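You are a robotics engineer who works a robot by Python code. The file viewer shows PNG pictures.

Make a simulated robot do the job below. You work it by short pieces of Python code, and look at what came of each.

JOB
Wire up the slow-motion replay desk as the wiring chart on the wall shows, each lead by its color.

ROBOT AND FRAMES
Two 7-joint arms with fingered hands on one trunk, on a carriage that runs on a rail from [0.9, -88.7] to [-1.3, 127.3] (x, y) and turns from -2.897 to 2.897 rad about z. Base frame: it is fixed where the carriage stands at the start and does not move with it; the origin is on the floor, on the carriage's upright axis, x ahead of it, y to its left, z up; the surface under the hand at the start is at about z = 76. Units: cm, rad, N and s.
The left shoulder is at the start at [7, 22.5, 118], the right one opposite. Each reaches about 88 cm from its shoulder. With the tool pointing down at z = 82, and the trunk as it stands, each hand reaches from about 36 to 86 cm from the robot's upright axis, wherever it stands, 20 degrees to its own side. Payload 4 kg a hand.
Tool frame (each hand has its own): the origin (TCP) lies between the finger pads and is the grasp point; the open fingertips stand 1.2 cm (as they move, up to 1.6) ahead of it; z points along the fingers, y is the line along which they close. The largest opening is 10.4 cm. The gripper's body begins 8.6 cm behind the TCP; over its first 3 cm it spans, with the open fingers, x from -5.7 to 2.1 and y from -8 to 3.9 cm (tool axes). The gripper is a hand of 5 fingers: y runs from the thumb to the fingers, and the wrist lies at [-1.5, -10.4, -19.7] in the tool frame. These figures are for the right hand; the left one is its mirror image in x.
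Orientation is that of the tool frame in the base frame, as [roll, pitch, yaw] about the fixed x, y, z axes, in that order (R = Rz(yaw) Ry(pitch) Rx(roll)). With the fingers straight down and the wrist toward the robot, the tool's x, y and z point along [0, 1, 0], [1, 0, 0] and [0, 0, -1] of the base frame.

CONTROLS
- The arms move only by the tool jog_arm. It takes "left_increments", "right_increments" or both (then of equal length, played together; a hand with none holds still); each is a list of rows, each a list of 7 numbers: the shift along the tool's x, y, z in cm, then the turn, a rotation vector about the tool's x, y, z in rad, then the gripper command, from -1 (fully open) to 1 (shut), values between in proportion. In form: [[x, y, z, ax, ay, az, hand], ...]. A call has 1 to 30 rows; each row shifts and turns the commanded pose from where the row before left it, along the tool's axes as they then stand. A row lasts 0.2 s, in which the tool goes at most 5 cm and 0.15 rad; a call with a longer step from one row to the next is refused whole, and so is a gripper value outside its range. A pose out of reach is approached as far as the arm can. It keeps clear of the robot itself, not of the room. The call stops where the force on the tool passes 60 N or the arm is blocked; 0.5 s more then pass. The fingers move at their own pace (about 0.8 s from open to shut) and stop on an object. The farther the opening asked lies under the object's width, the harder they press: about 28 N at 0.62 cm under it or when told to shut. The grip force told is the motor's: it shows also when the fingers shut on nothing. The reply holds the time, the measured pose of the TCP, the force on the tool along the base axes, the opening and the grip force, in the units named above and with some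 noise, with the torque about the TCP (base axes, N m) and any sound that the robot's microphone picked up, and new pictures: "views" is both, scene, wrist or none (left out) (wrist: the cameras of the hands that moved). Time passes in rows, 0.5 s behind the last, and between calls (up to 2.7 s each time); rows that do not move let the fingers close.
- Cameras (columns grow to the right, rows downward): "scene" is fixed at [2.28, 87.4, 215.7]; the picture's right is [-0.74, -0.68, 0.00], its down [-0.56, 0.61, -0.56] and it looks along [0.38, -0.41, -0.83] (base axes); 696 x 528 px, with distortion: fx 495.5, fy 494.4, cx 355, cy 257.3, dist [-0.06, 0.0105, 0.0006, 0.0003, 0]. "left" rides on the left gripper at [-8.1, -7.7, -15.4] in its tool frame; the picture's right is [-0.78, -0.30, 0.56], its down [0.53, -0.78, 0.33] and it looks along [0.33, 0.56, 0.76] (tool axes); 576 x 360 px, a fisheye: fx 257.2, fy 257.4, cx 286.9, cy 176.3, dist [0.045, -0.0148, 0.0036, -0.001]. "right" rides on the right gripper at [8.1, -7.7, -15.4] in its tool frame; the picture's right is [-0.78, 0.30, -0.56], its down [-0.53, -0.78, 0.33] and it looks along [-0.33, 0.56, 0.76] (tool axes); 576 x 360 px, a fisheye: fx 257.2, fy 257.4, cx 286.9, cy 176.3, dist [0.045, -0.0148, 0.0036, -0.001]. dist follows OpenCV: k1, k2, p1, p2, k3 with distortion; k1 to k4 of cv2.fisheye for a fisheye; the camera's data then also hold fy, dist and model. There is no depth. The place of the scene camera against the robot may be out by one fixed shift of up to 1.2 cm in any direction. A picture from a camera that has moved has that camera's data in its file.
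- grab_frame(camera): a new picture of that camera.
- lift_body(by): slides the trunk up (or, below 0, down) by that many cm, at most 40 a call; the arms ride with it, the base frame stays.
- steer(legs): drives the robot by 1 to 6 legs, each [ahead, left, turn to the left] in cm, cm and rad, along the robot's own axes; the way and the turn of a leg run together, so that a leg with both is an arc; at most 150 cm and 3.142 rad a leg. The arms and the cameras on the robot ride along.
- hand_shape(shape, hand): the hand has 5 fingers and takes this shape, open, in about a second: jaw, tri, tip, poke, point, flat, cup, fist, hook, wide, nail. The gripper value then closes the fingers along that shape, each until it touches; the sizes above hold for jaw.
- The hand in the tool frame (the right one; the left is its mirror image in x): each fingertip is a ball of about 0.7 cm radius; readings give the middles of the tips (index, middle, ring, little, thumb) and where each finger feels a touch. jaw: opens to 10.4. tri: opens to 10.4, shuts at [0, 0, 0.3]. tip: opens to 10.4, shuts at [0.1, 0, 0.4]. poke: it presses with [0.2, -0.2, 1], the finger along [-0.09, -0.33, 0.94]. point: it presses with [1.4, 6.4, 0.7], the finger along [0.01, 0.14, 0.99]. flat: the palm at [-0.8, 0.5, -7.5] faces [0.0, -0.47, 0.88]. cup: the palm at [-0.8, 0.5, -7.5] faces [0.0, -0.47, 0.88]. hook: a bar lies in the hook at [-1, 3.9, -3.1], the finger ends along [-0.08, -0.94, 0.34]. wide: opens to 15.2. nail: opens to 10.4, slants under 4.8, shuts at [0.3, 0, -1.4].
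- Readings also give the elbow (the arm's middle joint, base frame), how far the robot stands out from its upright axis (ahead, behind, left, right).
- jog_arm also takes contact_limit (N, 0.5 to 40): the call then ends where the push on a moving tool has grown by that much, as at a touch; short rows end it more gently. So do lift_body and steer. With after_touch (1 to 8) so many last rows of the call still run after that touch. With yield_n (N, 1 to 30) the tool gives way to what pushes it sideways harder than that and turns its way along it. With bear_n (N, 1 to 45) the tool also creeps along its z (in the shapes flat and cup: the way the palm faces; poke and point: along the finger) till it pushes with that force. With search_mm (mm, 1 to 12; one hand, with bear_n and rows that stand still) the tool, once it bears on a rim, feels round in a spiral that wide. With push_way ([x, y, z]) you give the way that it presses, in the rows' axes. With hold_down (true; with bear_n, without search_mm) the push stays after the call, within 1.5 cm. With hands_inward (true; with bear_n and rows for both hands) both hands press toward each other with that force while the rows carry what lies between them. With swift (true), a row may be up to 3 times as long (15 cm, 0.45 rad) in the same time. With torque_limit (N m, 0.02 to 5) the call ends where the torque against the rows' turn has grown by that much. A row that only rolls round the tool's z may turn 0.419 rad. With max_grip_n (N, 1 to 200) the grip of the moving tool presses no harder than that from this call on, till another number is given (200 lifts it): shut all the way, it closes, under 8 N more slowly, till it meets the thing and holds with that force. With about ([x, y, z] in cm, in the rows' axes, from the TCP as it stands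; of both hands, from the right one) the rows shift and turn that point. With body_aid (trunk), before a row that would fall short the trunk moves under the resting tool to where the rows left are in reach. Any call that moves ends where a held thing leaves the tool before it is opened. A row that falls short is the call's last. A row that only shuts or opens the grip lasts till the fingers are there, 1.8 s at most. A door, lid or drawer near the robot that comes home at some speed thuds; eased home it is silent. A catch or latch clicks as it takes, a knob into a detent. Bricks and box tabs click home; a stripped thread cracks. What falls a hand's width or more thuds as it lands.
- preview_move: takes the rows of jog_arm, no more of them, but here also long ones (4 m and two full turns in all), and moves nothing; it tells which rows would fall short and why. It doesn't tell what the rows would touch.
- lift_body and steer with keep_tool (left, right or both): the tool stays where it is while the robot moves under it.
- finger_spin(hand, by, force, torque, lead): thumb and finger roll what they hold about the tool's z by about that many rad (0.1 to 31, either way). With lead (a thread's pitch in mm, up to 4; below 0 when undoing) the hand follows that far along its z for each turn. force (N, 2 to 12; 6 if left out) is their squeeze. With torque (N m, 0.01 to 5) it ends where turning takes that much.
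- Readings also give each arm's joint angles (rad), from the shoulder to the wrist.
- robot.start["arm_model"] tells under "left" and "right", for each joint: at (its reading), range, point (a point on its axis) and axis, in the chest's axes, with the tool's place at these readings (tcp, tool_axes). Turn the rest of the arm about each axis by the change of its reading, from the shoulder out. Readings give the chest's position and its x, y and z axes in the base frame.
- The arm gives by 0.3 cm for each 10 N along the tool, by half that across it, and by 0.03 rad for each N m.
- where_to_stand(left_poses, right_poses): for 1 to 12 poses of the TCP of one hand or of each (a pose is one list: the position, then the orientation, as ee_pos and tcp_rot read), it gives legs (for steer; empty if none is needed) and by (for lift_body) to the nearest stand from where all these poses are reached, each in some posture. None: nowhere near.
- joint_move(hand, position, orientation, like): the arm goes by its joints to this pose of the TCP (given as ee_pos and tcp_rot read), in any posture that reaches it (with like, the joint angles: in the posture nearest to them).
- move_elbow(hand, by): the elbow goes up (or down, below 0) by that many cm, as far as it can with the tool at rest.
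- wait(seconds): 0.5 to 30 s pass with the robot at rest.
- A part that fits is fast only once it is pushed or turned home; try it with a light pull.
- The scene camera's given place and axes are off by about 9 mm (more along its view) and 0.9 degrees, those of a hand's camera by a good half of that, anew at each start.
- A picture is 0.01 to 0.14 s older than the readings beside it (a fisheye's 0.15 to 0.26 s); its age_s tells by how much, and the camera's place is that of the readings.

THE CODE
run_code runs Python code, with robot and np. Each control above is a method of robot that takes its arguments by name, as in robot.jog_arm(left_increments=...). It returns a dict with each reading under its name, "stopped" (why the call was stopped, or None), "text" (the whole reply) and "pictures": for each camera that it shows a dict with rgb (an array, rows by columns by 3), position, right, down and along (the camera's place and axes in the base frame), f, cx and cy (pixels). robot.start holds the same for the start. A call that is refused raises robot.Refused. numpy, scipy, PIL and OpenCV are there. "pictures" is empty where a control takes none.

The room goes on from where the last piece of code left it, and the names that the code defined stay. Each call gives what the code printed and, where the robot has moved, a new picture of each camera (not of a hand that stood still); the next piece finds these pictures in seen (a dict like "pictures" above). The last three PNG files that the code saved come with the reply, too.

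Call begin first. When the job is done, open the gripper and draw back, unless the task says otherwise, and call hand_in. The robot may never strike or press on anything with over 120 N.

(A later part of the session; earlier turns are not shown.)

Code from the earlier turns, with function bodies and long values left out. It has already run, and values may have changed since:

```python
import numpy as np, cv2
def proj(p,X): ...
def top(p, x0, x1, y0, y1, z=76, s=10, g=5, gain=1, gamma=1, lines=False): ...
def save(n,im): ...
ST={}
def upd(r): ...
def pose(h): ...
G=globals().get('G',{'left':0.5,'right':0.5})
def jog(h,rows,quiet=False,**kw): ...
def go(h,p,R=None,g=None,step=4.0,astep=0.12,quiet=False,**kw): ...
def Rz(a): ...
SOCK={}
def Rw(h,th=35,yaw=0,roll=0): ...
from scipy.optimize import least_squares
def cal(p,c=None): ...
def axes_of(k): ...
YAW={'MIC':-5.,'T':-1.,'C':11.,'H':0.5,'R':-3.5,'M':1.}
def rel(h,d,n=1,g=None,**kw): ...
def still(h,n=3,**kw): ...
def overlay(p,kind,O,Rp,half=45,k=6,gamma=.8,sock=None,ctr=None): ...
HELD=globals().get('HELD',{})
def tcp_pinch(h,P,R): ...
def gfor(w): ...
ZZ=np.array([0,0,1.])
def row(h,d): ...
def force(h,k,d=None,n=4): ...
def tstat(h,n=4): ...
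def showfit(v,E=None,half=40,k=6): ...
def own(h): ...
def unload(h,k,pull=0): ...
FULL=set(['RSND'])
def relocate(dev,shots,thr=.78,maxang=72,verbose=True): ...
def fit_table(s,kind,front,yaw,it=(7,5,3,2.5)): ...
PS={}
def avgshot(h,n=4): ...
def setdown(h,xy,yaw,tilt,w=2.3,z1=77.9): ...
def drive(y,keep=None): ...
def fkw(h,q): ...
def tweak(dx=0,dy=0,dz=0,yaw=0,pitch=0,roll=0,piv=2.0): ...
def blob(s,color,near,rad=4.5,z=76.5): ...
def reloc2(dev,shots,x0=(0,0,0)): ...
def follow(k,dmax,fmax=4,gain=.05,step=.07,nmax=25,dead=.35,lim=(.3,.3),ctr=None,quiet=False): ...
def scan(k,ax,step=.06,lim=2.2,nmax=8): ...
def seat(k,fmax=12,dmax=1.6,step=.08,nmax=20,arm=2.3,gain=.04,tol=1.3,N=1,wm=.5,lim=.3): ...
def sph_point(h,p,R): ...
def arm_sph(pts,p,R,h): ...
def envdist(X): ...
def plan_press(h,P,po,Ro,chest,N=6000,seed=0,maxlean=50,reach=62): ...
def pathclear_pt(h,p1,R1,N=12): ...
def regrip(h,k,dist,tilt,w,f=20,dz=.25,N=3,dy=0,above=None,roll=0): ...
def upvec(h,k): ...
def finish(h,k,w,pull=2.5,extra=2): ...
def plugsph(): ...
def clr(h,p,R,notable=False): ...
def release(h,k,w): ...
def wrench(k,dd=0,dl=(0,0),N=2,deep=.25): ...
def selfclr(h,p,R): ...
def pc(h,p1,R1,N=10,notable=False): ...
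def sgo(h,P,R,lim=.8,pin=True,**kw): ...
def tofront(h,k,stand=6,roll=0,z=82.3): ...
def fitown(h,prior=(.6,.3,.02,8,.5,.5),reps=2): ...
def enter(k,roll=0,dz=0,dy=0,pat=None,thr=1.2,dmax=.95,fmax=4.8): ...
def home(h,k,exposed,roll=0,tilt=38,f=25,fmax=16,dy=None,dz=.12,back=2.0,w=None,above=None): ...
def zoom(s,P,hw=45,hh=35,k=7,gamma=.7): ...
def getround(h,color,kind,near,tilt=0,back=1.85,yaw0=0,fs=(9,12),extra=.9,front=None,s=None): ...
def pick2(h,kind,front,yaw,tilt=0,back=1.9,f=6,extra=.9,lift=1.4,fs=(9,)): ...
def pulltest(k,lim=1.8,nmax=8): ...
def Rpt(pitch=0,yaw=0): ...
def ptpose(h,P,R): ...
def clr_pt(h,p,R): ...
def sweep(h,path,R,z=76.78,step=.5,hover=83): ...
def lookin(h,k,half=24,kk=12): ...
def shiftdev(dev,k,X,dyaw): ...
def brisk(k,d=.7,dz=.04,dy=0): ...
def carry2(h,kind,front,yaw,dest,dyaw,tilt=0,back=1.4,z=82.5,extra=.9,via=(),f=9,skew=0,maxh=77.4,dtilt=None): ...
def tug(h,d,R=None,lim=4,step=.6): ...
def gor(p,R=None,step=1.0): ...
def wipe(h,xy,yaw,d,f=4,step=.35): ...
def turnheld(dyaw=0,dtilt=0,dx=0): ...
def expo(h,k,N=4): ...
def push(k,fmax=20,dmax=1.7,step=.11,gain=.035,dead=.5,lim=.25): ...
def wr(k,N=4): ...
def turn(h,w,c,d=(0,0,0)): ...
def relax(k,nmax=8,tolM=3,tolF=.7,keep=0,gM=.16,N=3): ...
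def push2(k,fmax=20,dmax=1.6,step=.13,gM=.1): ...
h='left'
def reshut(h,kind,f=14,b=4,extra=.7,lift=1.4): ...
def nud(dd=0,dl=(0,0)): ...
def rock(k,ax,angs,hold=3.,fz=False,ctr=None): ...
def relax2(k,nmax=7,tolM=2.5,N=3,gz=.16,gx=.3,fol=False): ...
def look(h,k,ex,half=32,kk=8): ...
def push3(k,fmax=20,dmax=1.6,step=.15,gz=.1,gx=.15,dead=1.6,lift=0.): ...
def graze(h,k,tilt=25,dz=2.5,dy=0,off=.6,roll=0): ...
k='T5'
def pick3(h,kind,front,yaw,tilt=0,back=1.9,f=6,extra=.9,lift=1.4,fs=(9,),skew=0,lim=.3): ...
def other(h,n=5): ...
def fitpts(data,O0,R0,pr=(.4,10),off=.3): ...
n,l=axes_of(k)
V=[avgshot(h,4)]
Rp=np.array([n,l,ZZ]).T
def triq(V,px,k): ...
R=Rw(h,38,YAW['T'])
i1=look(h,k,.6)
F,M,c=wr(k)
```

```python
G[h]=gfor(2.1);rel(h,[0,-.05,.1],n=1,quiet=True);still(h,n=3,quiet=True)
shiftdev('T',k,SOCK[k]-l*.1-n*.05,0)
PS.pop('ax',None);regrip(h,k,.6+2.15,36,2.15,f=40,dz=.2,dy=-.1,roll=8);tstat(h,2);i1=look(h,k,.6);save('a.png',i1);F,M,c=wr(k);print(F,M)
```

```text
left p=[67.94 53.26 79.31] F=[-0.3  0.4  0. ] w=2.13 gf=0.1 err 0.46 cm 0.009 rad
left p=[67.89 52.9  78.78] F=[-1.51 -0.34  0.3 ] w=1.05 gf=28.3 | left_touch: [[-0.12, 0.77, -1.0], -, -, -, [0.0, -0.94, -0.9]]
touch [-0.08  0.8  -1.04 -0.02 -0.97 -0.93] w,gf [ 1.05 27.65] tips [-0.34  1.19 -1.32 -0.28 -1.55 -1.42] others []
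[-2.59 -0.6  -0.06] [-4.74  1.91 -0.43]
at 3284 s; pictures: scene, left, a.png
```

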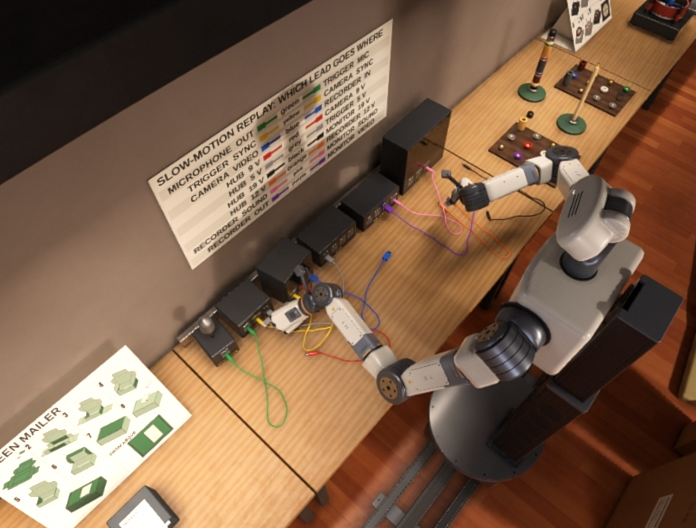

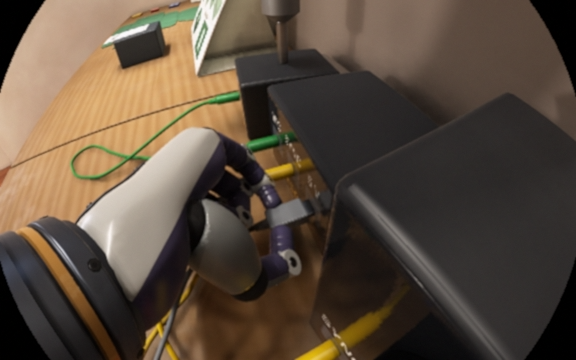

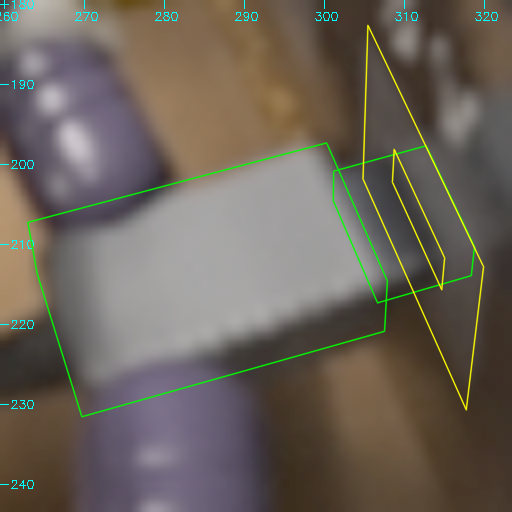

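```python
nud(-.05,(.1,.08));relax2(k,tolM=2.5,nmax=4);i1=look(h,k,.6)
sn=push3(k,fmax=17,lift=.005,step=.14);print(sn);i3=look(h,k,.15 if sn else .4);save('a.png',np.hstack([i1,i3]))
if not sn: unload(h,k)
```

```text
d -0.05 dc -0.13 [0.1  0.08] F [-1.4 -2.  -0.2] M [0.04, 0.01, -0.01] w 1.0
F [-1.7 -2.2  0. ] M [-1.7  2.1 -3.7] turned [0. 0.]
F [-0.6 -1.1 -0.2] M [-2.1  0.3 -5.1] turned [-0.5 -0.6]
F [-0.4 -0.9 -0.3] M [ 0.7  3.1 -2.8] turned [-1.2 -1.4]
F [-1.1 -0.3 -1.2] M [-1.5  5.4 -0.2] turned [-1.  -1.9]
d 0.14 [0. 0.] F [-4.4  0.  -0.9] M [2. 5. 0.] w 0.97
d 0.28 [0. 0.] F [-6.7 -0.3 -0.9] M [-0.  5.  2.] w 0.98
d 0.42 [0. 0.] F [-8.3 -2.  -1.5] M [ 2.  6. -1.] w 0.97
d 0.56 [0. 0.] F [-10.1  -1.2  -1.8] M [ 0.  8. -1.] w 0.97
d 0.70 [0. 0.] F [-10.5  -1.6  -1.6] M [1. 7. 4.] w 0.98
d 0.84 [0.  0.4] F [-12.7  -1.1  -1.5] M [ 1.  7. -2.] w 0.98
['heard: snap']
d 0.98 [0.  0.4] F [-9.1 -1.4 -0.3] M [-0.  5. -3.] w 0.98
True
at 3304 s; pictures: scene, left, a.png
```

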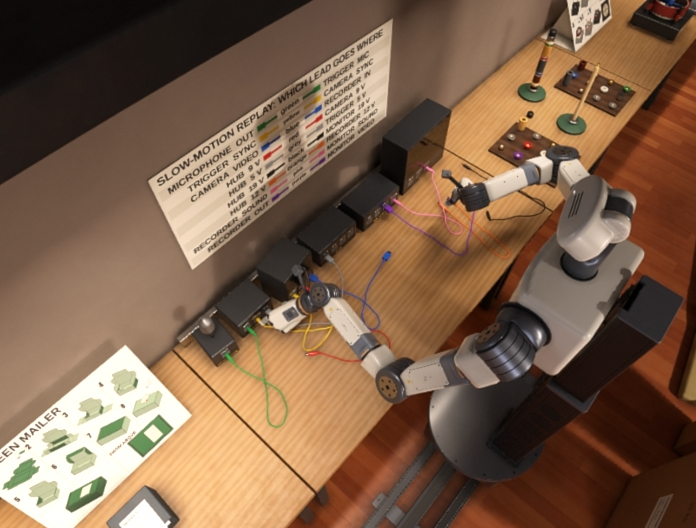

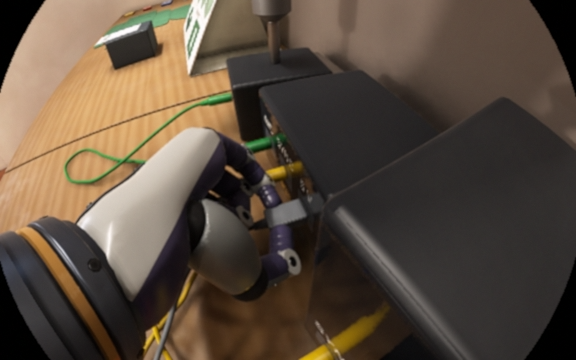

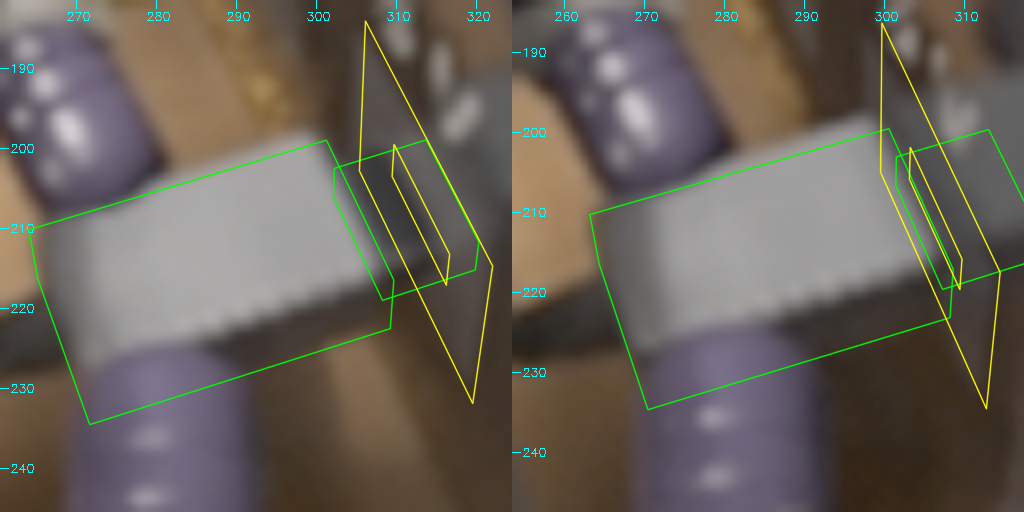

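```python
PS.update(d=0,lat=np.zeros(2))
for i in range(3):
    nud(.09)
    if -PS['F'][0]>11.5: break
unload(h,k);unload(h,k,pull=4.);unload(h,k);FULL.add(k)
G[h]=gfor(2.15);still(h,n=4,quiet=True);U=upvec(h,k);jog(h,[row(h,-n*.25+U*.5)]*4,quiet=True,contact_limit=5);rel(h,-n*4+U*2,n=2,quiet=True);HELD['on']=False
a=None
for ti,dz,dy,off in((22,3.,3.,1.5),(25,3.5,4.,2.),(28,4,4,3.)):
    try: a=graze(h,k,tilt=ti,dz=dz,dy=dy,off=off,roll=-8);break
    except Exception as e: print(e)
save('a.png',zoom(a,SOCK[k]-n*1+l*3,hw=60,hh=60,k=7,gamma=.6))
```

```text
d 0.09 dc -0.42 [0. 0.] F [-9.1 -1.2 -1.3] M [0.02, -0.06, -0.02] w 0.98
d 0.18 dc -0.47 [0. 0.] F [-11.6  -1.3  -0.3] M [0.0, -0.08, 0.02] w 0.98
force [0.2  0.64 0.17]
force [ 3.27  0.33 -0.1 ]
force [0.51 0.15 0.34]
at 3318 s; pictures: scene, left, a.png
```

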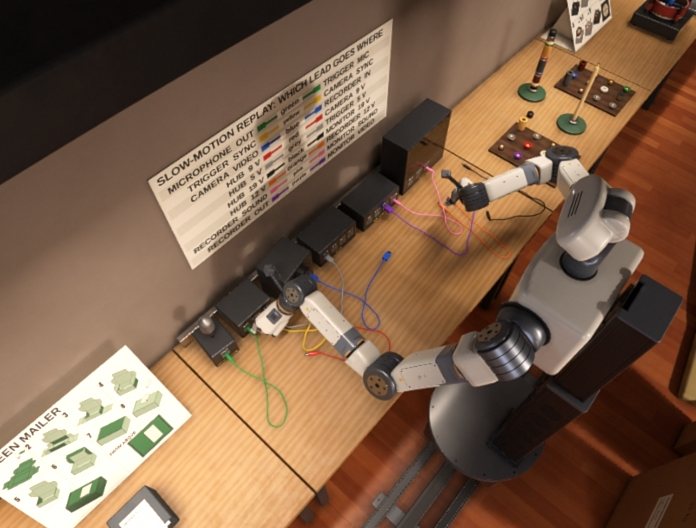

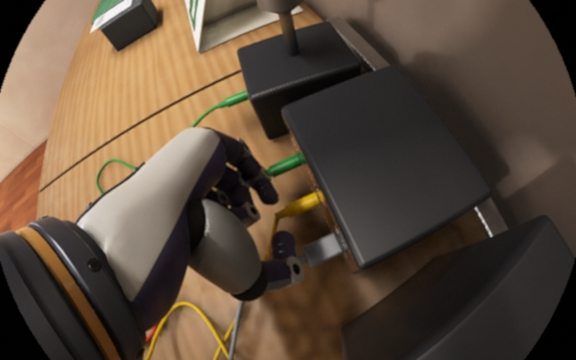

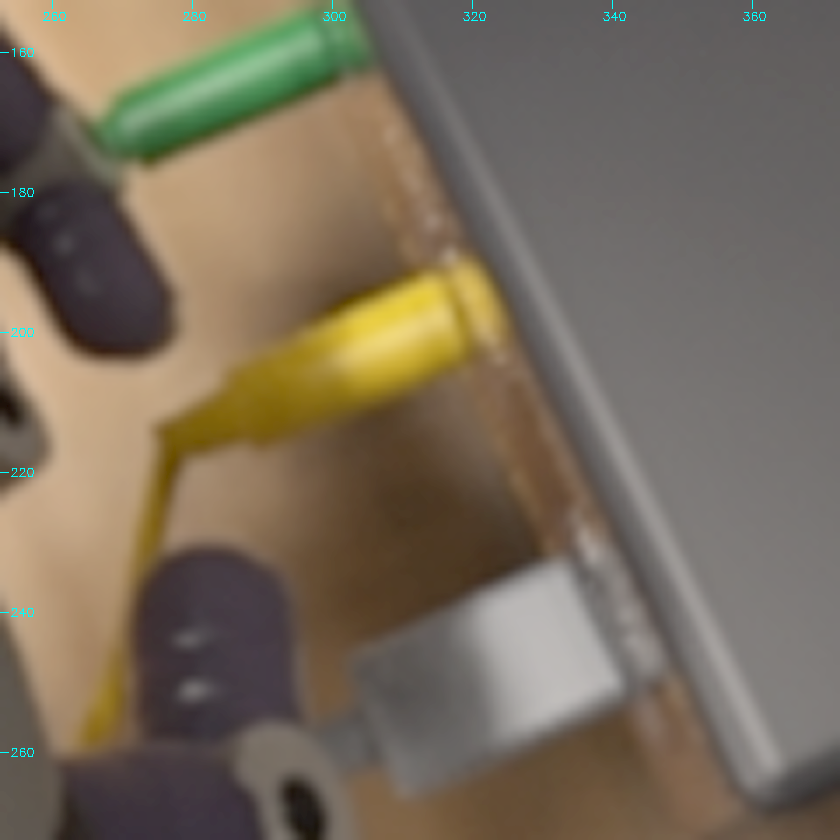

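```python
rel(h,[-8,1,4],n=3,quiet=True);sgo(h,[43,56,88],Rw(h,15,-10));drive(5,keep='left');upd(robot.wait(seconds=.5));s2=avgshot(h,3)
sgo(h,[41,42,89],Rw(h,15,-20));upd(robot.wait(seconds=.5));s=avgshot(h,3)
save('a.png',np.hstack([top(cal(s2),30,68,38,64,z=76.5,s=24,g=2,gamma=.8),top(cal(s),30,68,22,48,z=76.5,s=24,g=2,gamma=.8)]))
```

```text
chest [0.01, 5.05, 119.8] None
at 3325 s; pictures: scene, right, left, a.png
```

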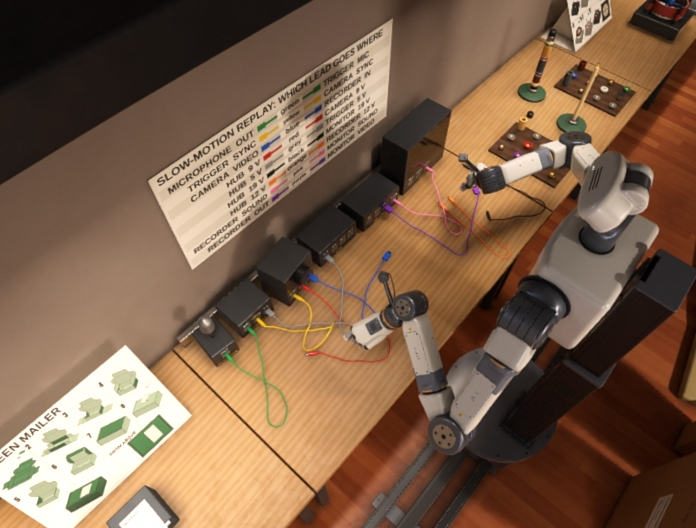

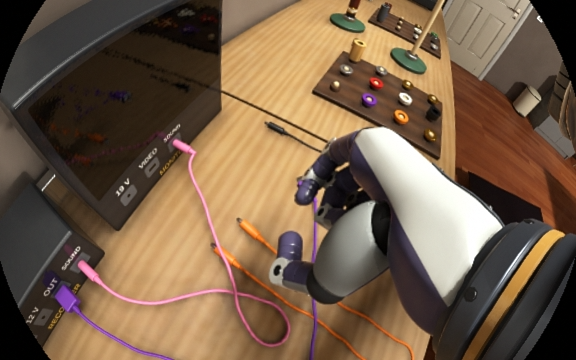

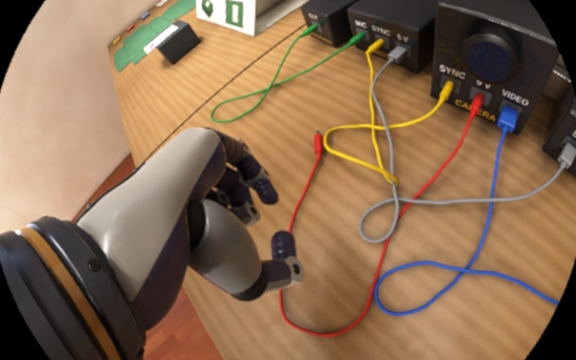

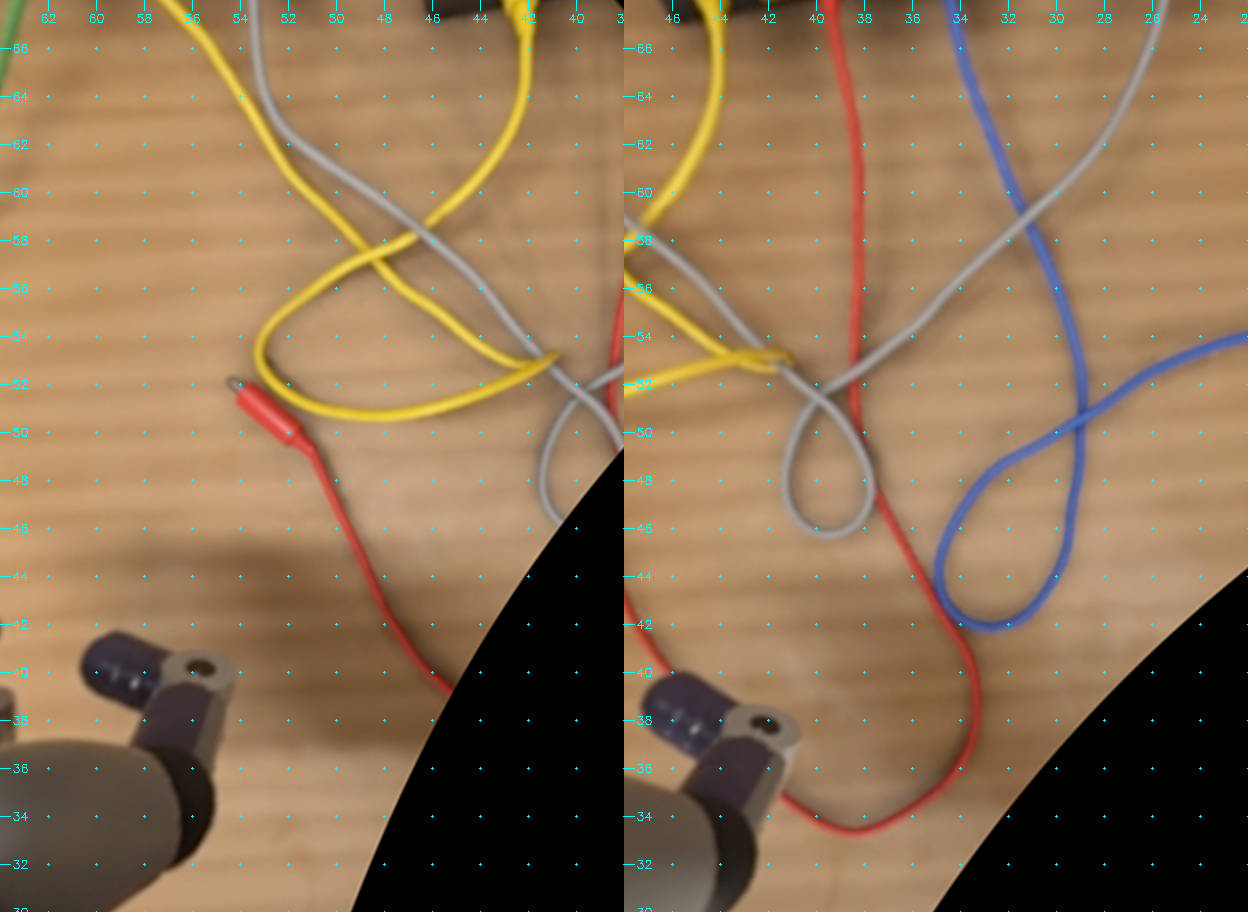

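```python
sgo(h,[47,48,90],Rw(h,5,-60))
upd(robot.hand_shape(shape='point',hand='left'));G['left']=-1.
sweep(h,[(46.6,48.2),(42.5,54),(39.5,59)],Rpt(5,25))
rel(h,[3,0,3],n=2,quiet=True);upd(robot.hand_shape(shape='nail',hand='left'));G[h]=gfor(2.1)
sgo(h,[41,59,85],Rw(h,5,-20));upd(robot.wait(seconds=.5));s=avgshot(h,3)
save('a.png',top(cal(s),34,58,44,66,z=76.5,s=34,g=1,gamma=.8));print(ST['left_joint angles'])
```

```text
landed [46.51 48.16 76.62] True
end [39.07 58.91 76.51]
[-0.253, 0.859, 0.248, 1.983, 0.286, -1.543, 1.347]
at 3349 s; pictures: scene, left, a.png
```

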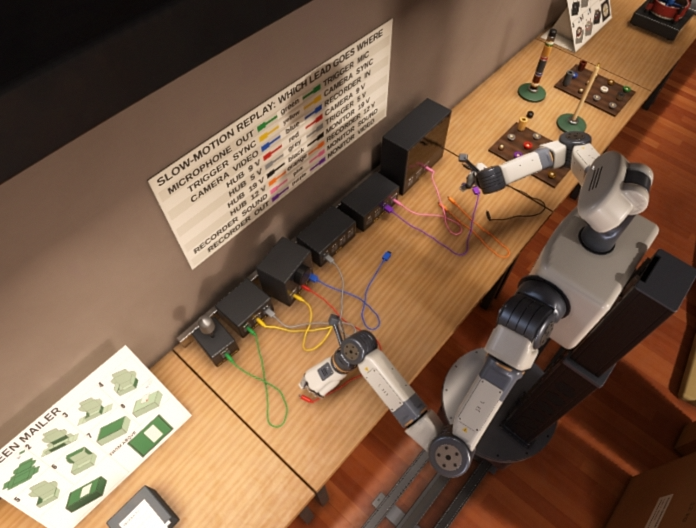

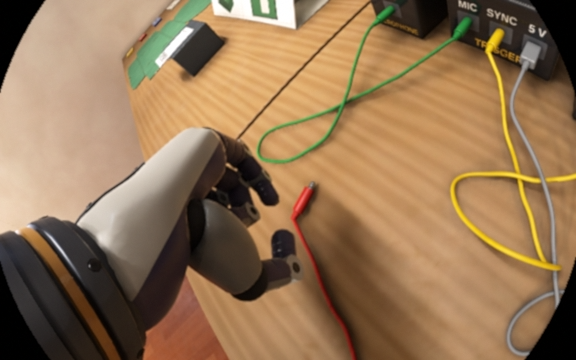

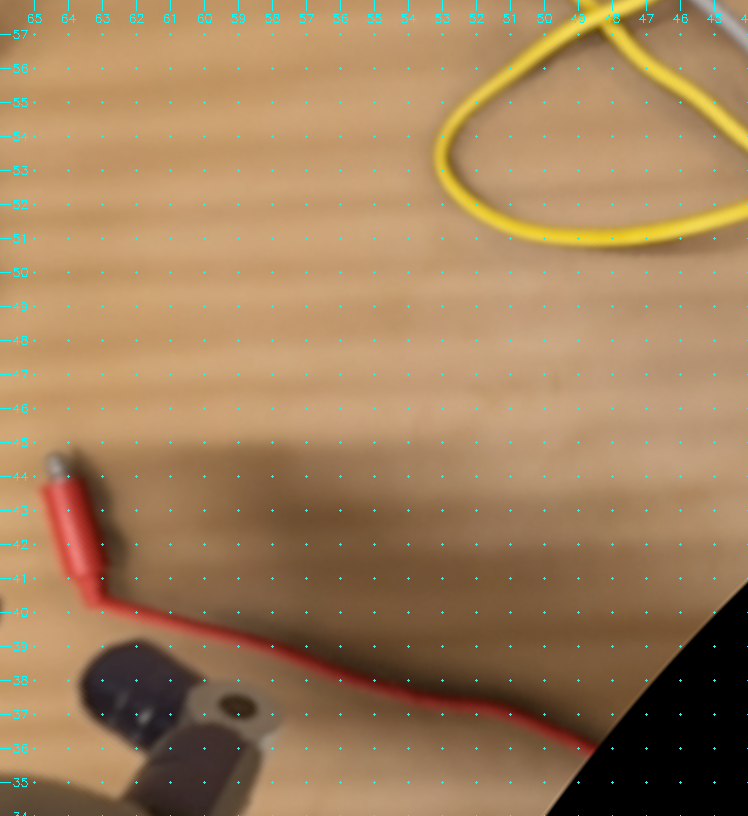

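```python
sR=s;k='H5';n,l=axes_of(k);G[h]=gfor(2.5)
sgo(h,[52,40,90],Rw(h,25,-20));drive(-1,keep='left')
V=[]
for R,P in((Rw(h,30,-50,20),SOCK[k]-n*9+[0,-1,3]),(Rw(h,40,-20,25),SOCK[k]-n*7+[0,-1,3]),(Rw(h,38,0,0),SOCK[k]-n*3.2+[0,0,2.2])):
    sgo(h,P,R,step=2,lim=.5);upd(robot.wait(seconds=.5));V.append(avgshot(h,4))
relocate('H',V);n,l=axes_of(k);Rp=np.array([n,l,ZZ]).T
save('a.png',np.vstack([np.hstack([overlay(cal(a),kd,SOCK[k]-n*.1,Rp if kd else None,sock=k if kd else None,half=30,k=7,gamma=.6,ctr=SOCK[k]-n*1.4) for a in V]) for kd in('usb',None)]))
```

```text
chest [0.1, -1.0, 119.91] None
H 6 obs, moved [-0.05 -0.04  0.18] rms 0.53
{'H5': array([70.26, 25.89, 80.  ]), 'H9': array([70.31, 21.89, 79.99]), 'H12': array([70.37, 17.87, 79.98]), 'H19': array([70.37, 13.89, 80.  ])} yaw 0.5
at 3359 s; pictures: scene, right, left, a.png
```

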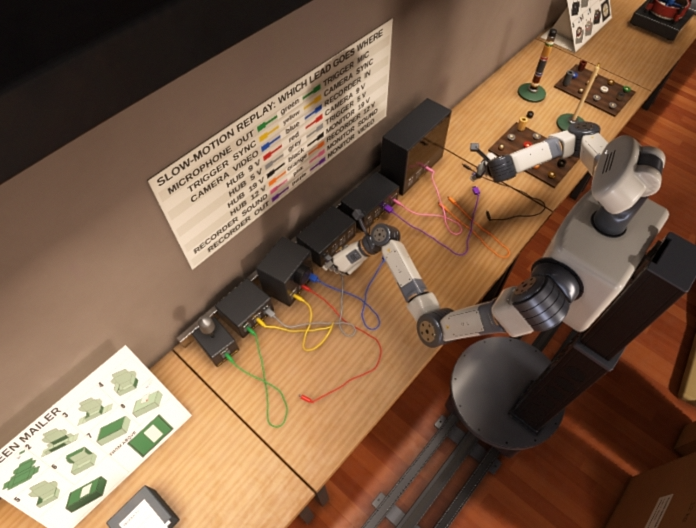

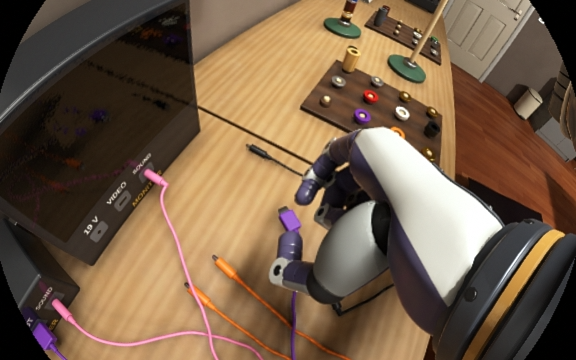

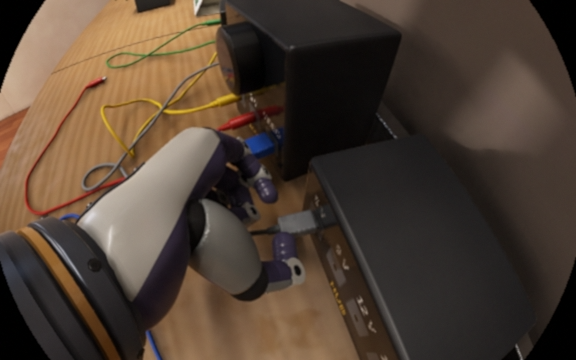

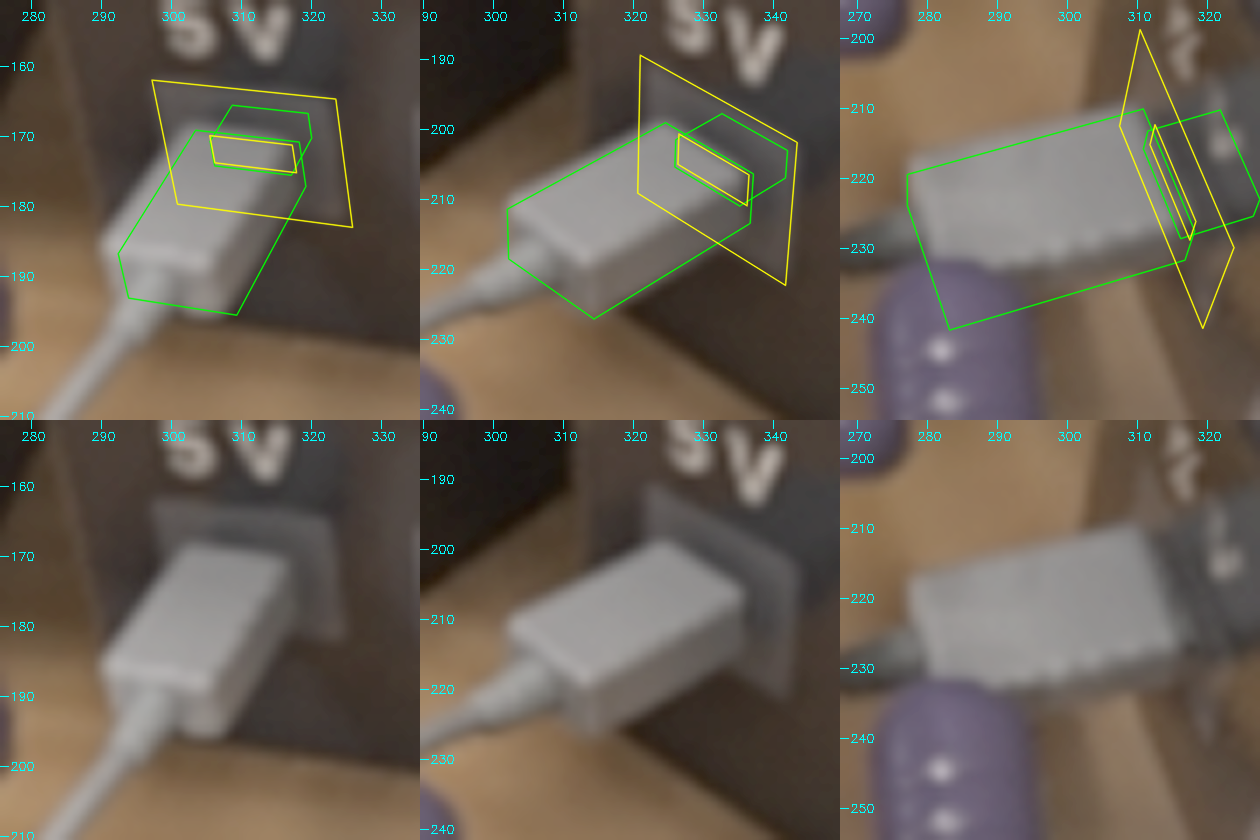

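```python
PS.pop('ax',None);regrip(h,k,.2+2.15,38,2.5,f=40,dz=.15,dy=.15);tstat(h,2);i1=look(h,k,.1)
nud(0,(-.1,.03));nud(0,(-.1,.03));relax2(k,nmax=4);i2=look(h,k,.1)
sn=push3(k,fmax=14,step=.14);i3=look(h,k,.1);unload(h,k);i4=look(h,k,.1)
save('a.png',np.vstack([np.hstack([i1,i2]),np.hstack([i3,i4])]))
```

```text
left p=[68.56 26.17 79.02] F=[-0.7   0.49  0.38] w=1.00 gf=27.9 | left_touch: [[0.09, 0.79, -0.86], -, -, -, [-0.01, -0.97, -1.0]]
touch [ 0.06  0.79 -0.81  0.04 -0.89 -0.88] w,gf [ 0.96 27.95] tips [-0.21  1.32 -1.34 -0.3  -1.52 -1.54] others []
d 0.00 dc -0.13 [-0.1   0.03] F [-2.3  1.   0.5] M [0.0, -0.06, 0.05] w 0.95
d 0.00 dc -0.19 [-0.2   0.06] F [-3.4  2.2 -0.1] M [0.02, -0.03, 0.0] w 0.95
F [-3.8  2.1 -0. ] M [2.5 2.  5.5] turned [0. 0.]
F [-1.   1.8  0. ] M [1.7 1.6 2.8] turned [0.7 0.9]
F [-0.4  0.1  0.2] M [ 0.8 -1.3 -0.2] turned [1.2 1.3]
d 0.14 [0. 0.] F [-2.7  0.2  0.2] M [ 0.  3. -1.] w 0.91
d 0.28 [0. 0.] F [-5.1 -0.7  0.2] M [-2.  3.  0.] w 0.91
d 0.42 [0. 0.] F [-5.2  0.7  0.8] M [-0.  0.  3.] w 0.91
d 0.56 [0.  0.3] F [-7.4  1.   0.8] M [1. 2. 4.] w 0.92
d 0.70 [0.  0.7] F [-11.    1.4   1.2] M [4. 5. 2.] w 0.92
d 0.84 [0.7 0.7] F [-13.3  -1.1   2. ] M [-4.  3.  3.] w 0.93
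d 0.98 [0. 1.] F [-15.7   0.4   0.2] M [ 3.  8. -4.] w 0.98
force [ 0.54 -0.53  0.06]
at 3391 s; pictures: scene, left, a.png
```

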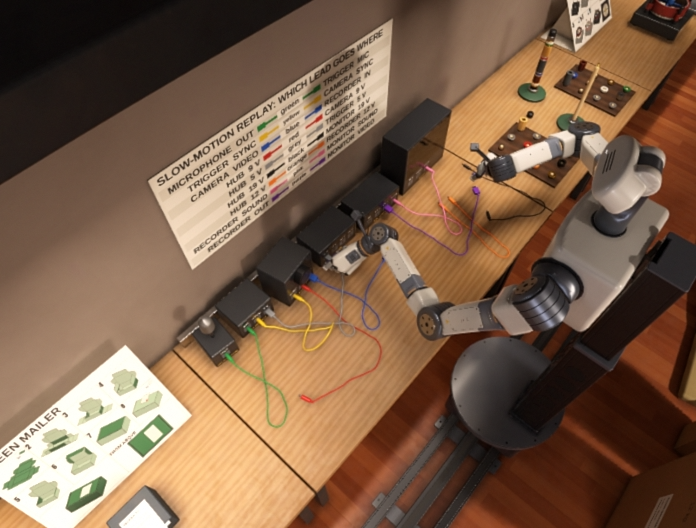

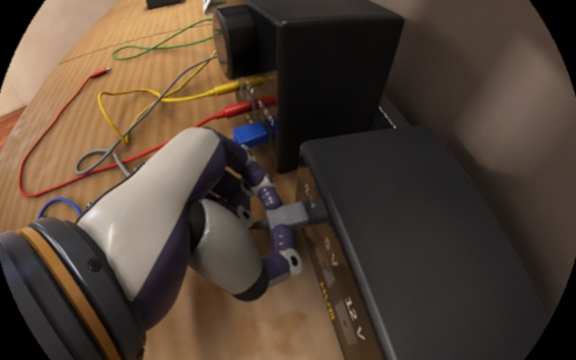

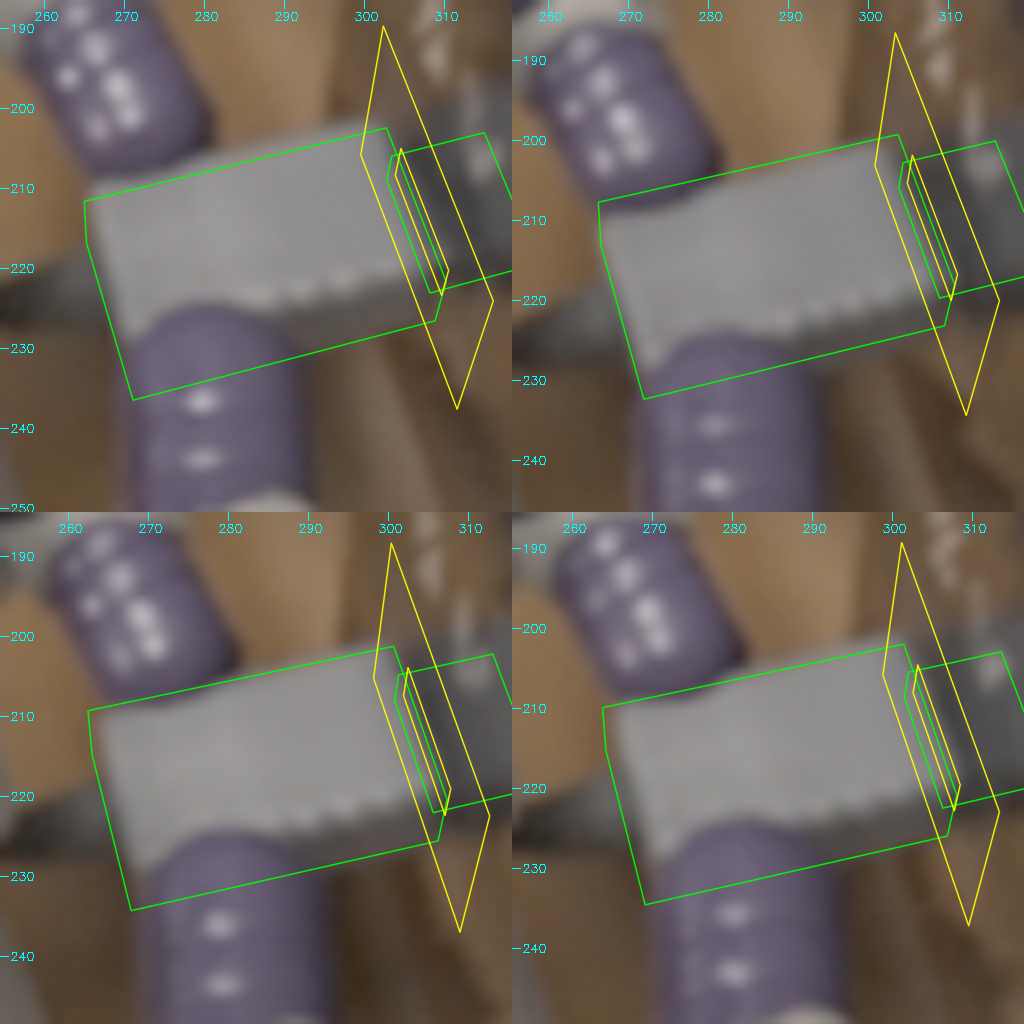

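```python
release(h,k,2.5)
a=graze(h,k,tilt=22,dz=2.2,dy=1.5,off=1.0);save('b.png',zoom(a,SOCK[k]-n*1,hw=30,hh=30,k=10,gamma=.6))
rel(h,[-10,0,5],n=4,quiet=True);G[h]=gfor(2.1);sgo(h,[48,48,89],Rw(h,15,0));drive(12,keep='left')
sgo(h,[40,64.8,82],Rw(h,5,12));upd(robot.wait(seconds=.5));s=avgshot(h,3)
fr,yw=blob(s,'red',(42.5,63.9),rad=3.2);print(fr,yw);O,yw,E=fit_table(s,'barrel',fr,yw)
save('a.png',overlay(cal(s),'barrel',O,Rz(yw),half=36,k=8,gamma=.7));print(ST['left_joint angles'])
```

```text
left p=[67.34 27.2  80.95] F=[-0.1  0.8 -0.1] w=2.49 gf=0.2 err 0.35 cm 0.004 rad
left p=[47.75 48.29 87.71] F=[ 0.1 -0.5 -0.3] w=2.18 gf=0.1 err 0.43 cm 0.005 rad
chest [-0.05, 12.26, 119.92] None
blob red [41.36 63.47] front [42.49 63.68] yaw 10 len 2.6
[42.49 63.68] 10.476026111189942
on table: front [42.97 63.97] yaw 19.7 n 50
[0.051, 0.314, 0.349, 1.88, -0.356, -1.833, 1.316]
at 3407 s; pictures: scene, right, left, b.png, a.png
```

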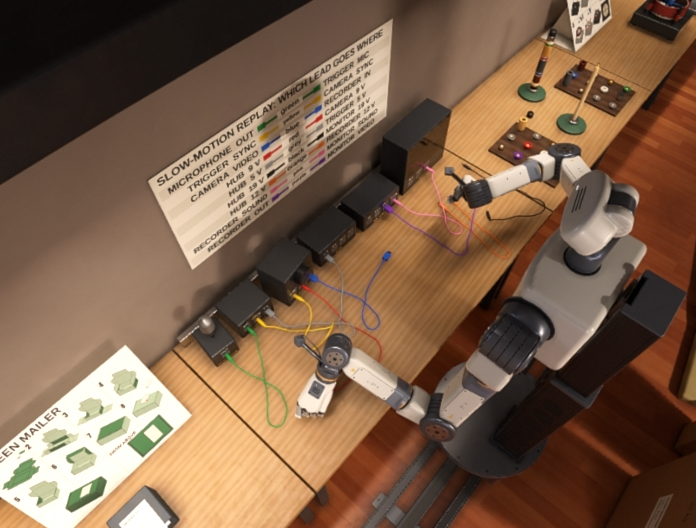

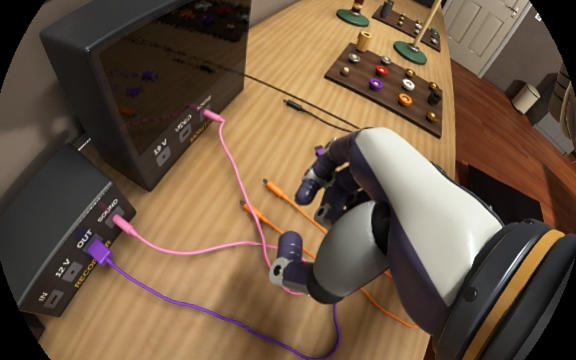

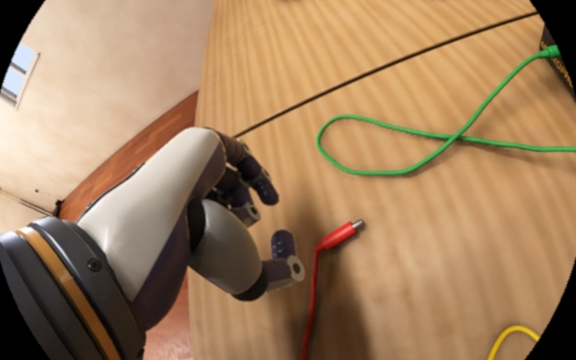

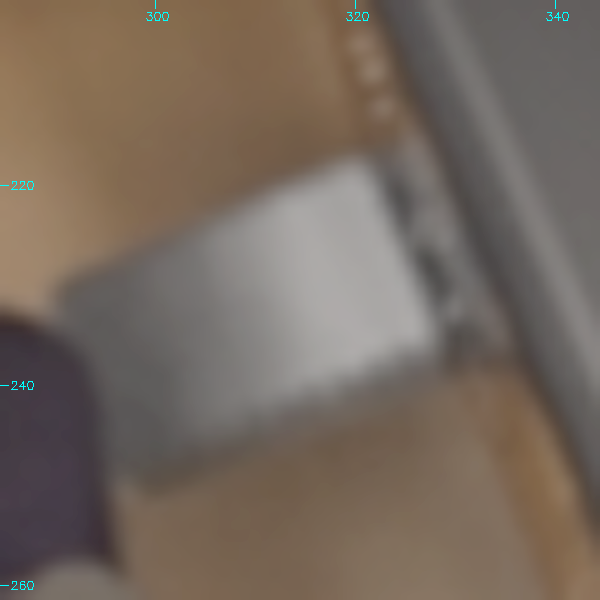

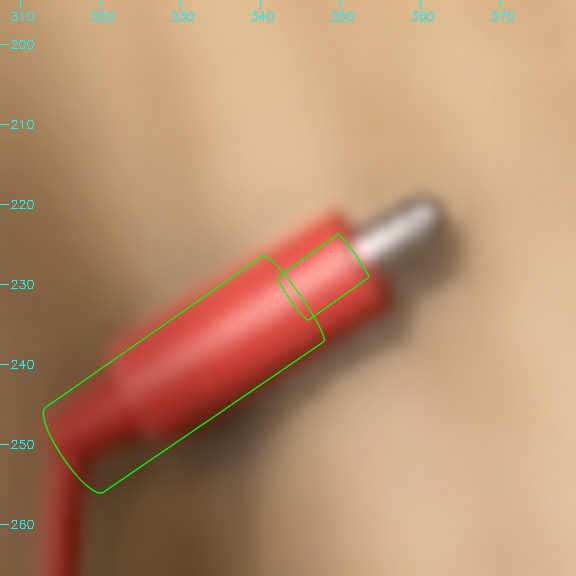

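```python
O,yw,E=fit_table(s,'barrel',np.array([43.85,64.25]),16);save('b.png',overlay(cal(s),'barrel',O,Rz(yw),half=36,k=8,gamma=.7))
pick3(h,'barrel',O[:2],yw,tilt=28,back=1.85,f=8,extra=.9,fs=(12,16))
```

```text
on table: front [43.91 64.36] yaw 10.9 n 69
[(22.1, 'plug', 0), (22.9, 'C', 18)]
left p=[42.66 64.31 75.49] F=[-0.27 -0.17  2.8 ] w=2.01 gf=0.0 | left_touch: [[0.28, 2.03, -0.88], -, -, -, [0.08, -2.04, -0.81]]
tips [41.87 65.82 76.92 42.59 62.51 76.86]
left p=[42.64 64.25 75.29] F=[-0.08 -0.25  2.83] w=0.75 gf=7.7 | left_touch: [[-0.39, 0.67, -1.07], -, -, -, [-0.25, -0.67, -1.54]]
tips [42.18 65.07 76.7  42.36 62.83 76.77]
on table: front [43.58 64.27] yaw 11.0 n 70
grip 5.1 0.6
grip 7.2 0.59
touch [-0.39  0.41 -1.2  -0.14 -0.7  -1.28] w,gf [0.57 7.4 ] tips [-0.43  0.87 -1.27 -0.34 -1.23 -1.51] others []
O [-1.56 -0.03 -0.6 ] axis [-0.88  0.    0.47]
at 3419 s; pictures: scene, left, b.png, a.png
```

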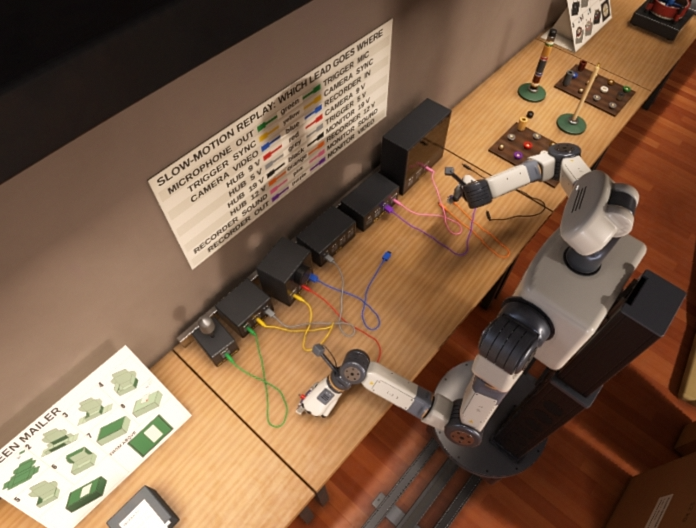

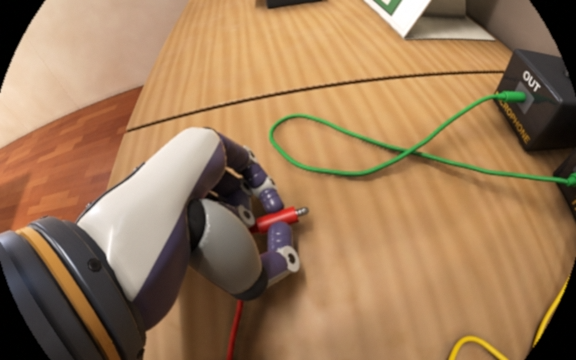

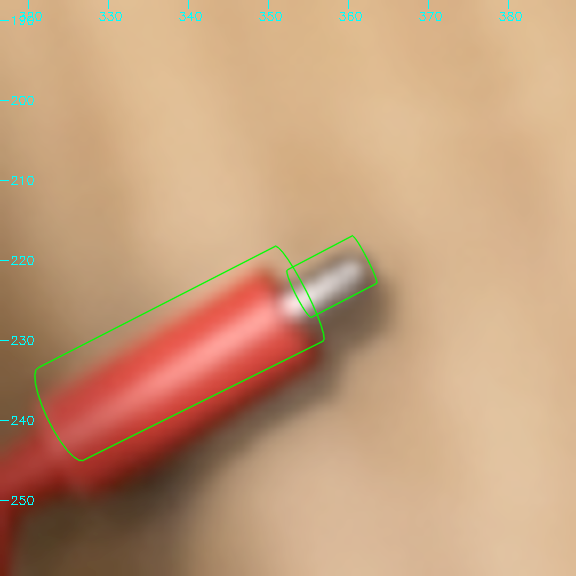

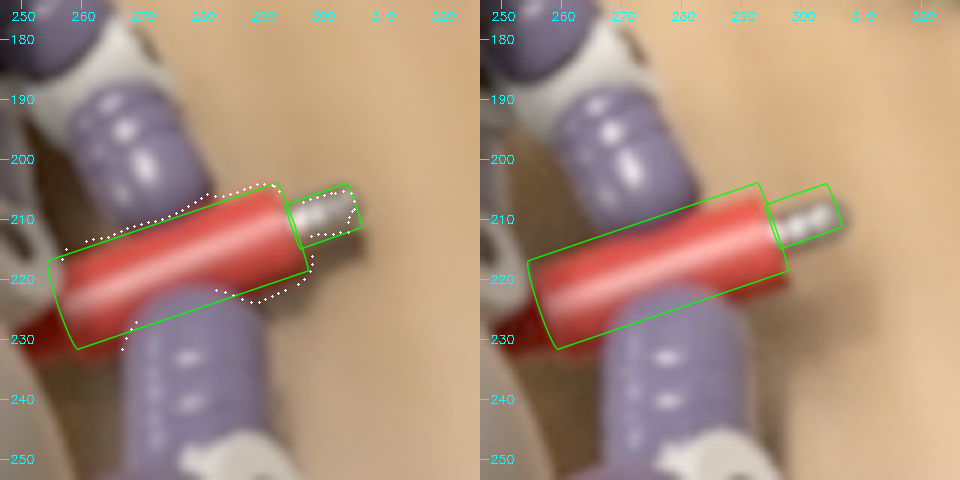

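```python
rel(h,[0,0,3],n=4,quiet=True)
sgo(h,[41,50,82],Rw(h,28,0),step=1.5);tstat(h,1)
sgo(h,[42,44,82],Rw(h,28,-10),step=1.5);drive(-5,keep='left')
sgo(h,[44,30,82],Rw(h,28,-20),step=1.3);tstat(h,1)
sgo(h,[52,21,82],Rw(h,28,-10),step=1.2);tstat(h,1)
sgo(h,[61,20.5,81.5],Rw(h,28,0),step=1.);tstat(h,1);upd(robot.wait(seconds=.5));print(force(h,'H9',None,6)[0])
s=avgshot(h,2);save('a.png',showfit(own(h)));print(ST['left_joint angles'],ST['right_ee_pos'],ST['right_elbow'])
```

```text
touch [-0.35  0.41 -1.26 -0.16 -0.67 -1.24] w,gf [0.57 7.1 ] tips [-0.43  0.87 -1.27 -0.34 -1.23 -1.51] others []
left p=[42.13 44.01 80.64] F=[ 0.9  0.  -1.3] w=0.57 gf=7.1 | left_touch: [[-0.42, 0.44, -1.15], -, -, -, [-0.25, -0.68, -1.28]] err 0.32 cm 0.005 rad
chest [0.1, -4.78, 120.0] None
touch [-0.47  0.49 -1.29 -0.24 -0.66 -1.33] w,gf [0.57 6.9 ] tips [-0.43  0.87 -1.27 -0.34 -1.15 -1.52] others []
touch [-0.37  0.33 -1.26 -0.29 -0.7  -1.28] w,gf [0.56 7.4 ] tips [-0.43  0.87 -1.27 -0.34 -1.15 -1.52] others []
touch [-0.36  0.39 -1.09 -0.23 -0.74 -1.31] w,gf [0.58 7.  ] tips [-0.45  0.87 -1.36 -0.32 -1.25 -1.5 ] others []
[-0.   -0.11 -0.23]
[0.41, 0.154, -0.421, 1.541, -0.475, -1.669, 1.997] [50.58, -30.91, 91.7] [27.12, -52.13, 107.48]
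at 3439 s; pictures: scene, right, left, a.png
```

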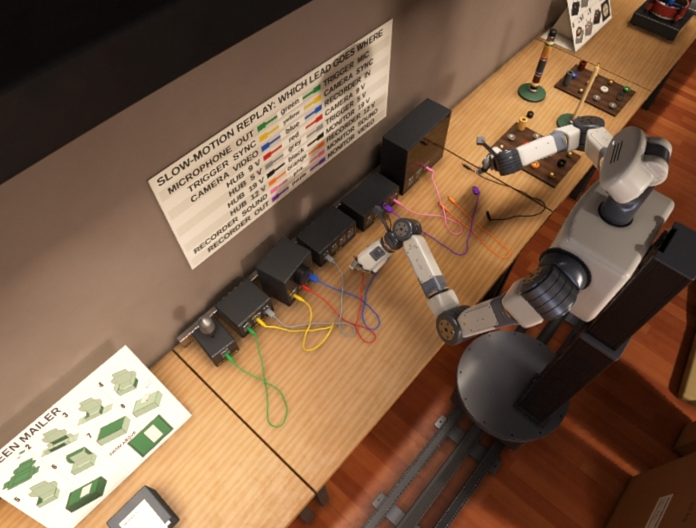

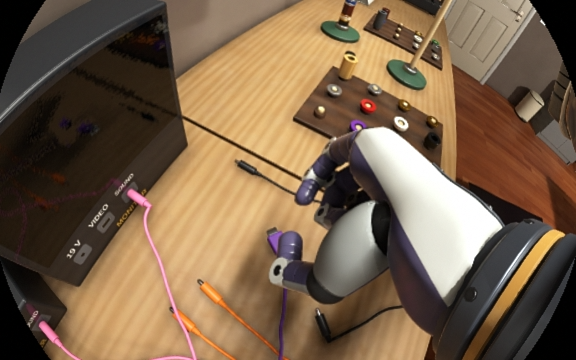

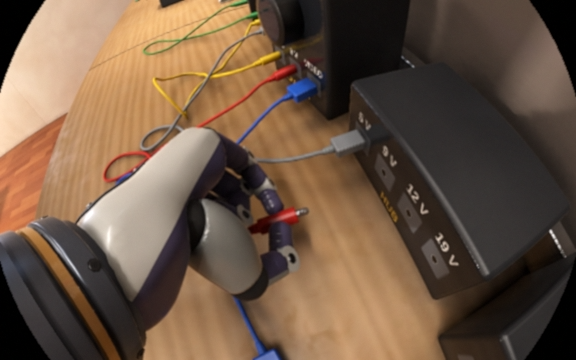

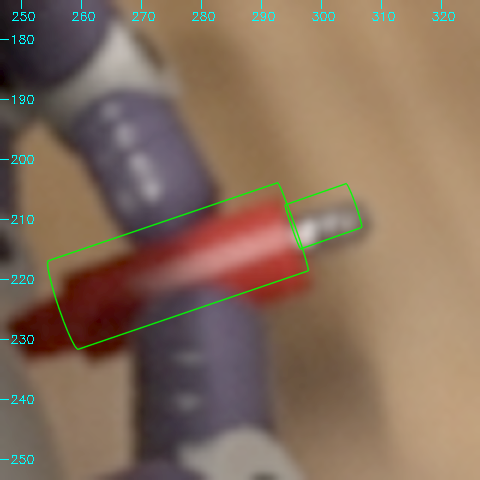

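```python
setdown(h,(61.5,19.5),0,28,w=2.1,z1=77.7);HELD['on']=False
G[h]=gfor(2.1);sgo(h,[59,20.5,82],Rw(h,10,0));upd(robot.wait(seconds=.5));s=avgshot(h,3)
save('a.png',top(cal(s),54,68,12,28,z=76.55,s=50,g=1,gamma=.8))
```

```text
at 3448 s; pictures: scene, left, a.png
```

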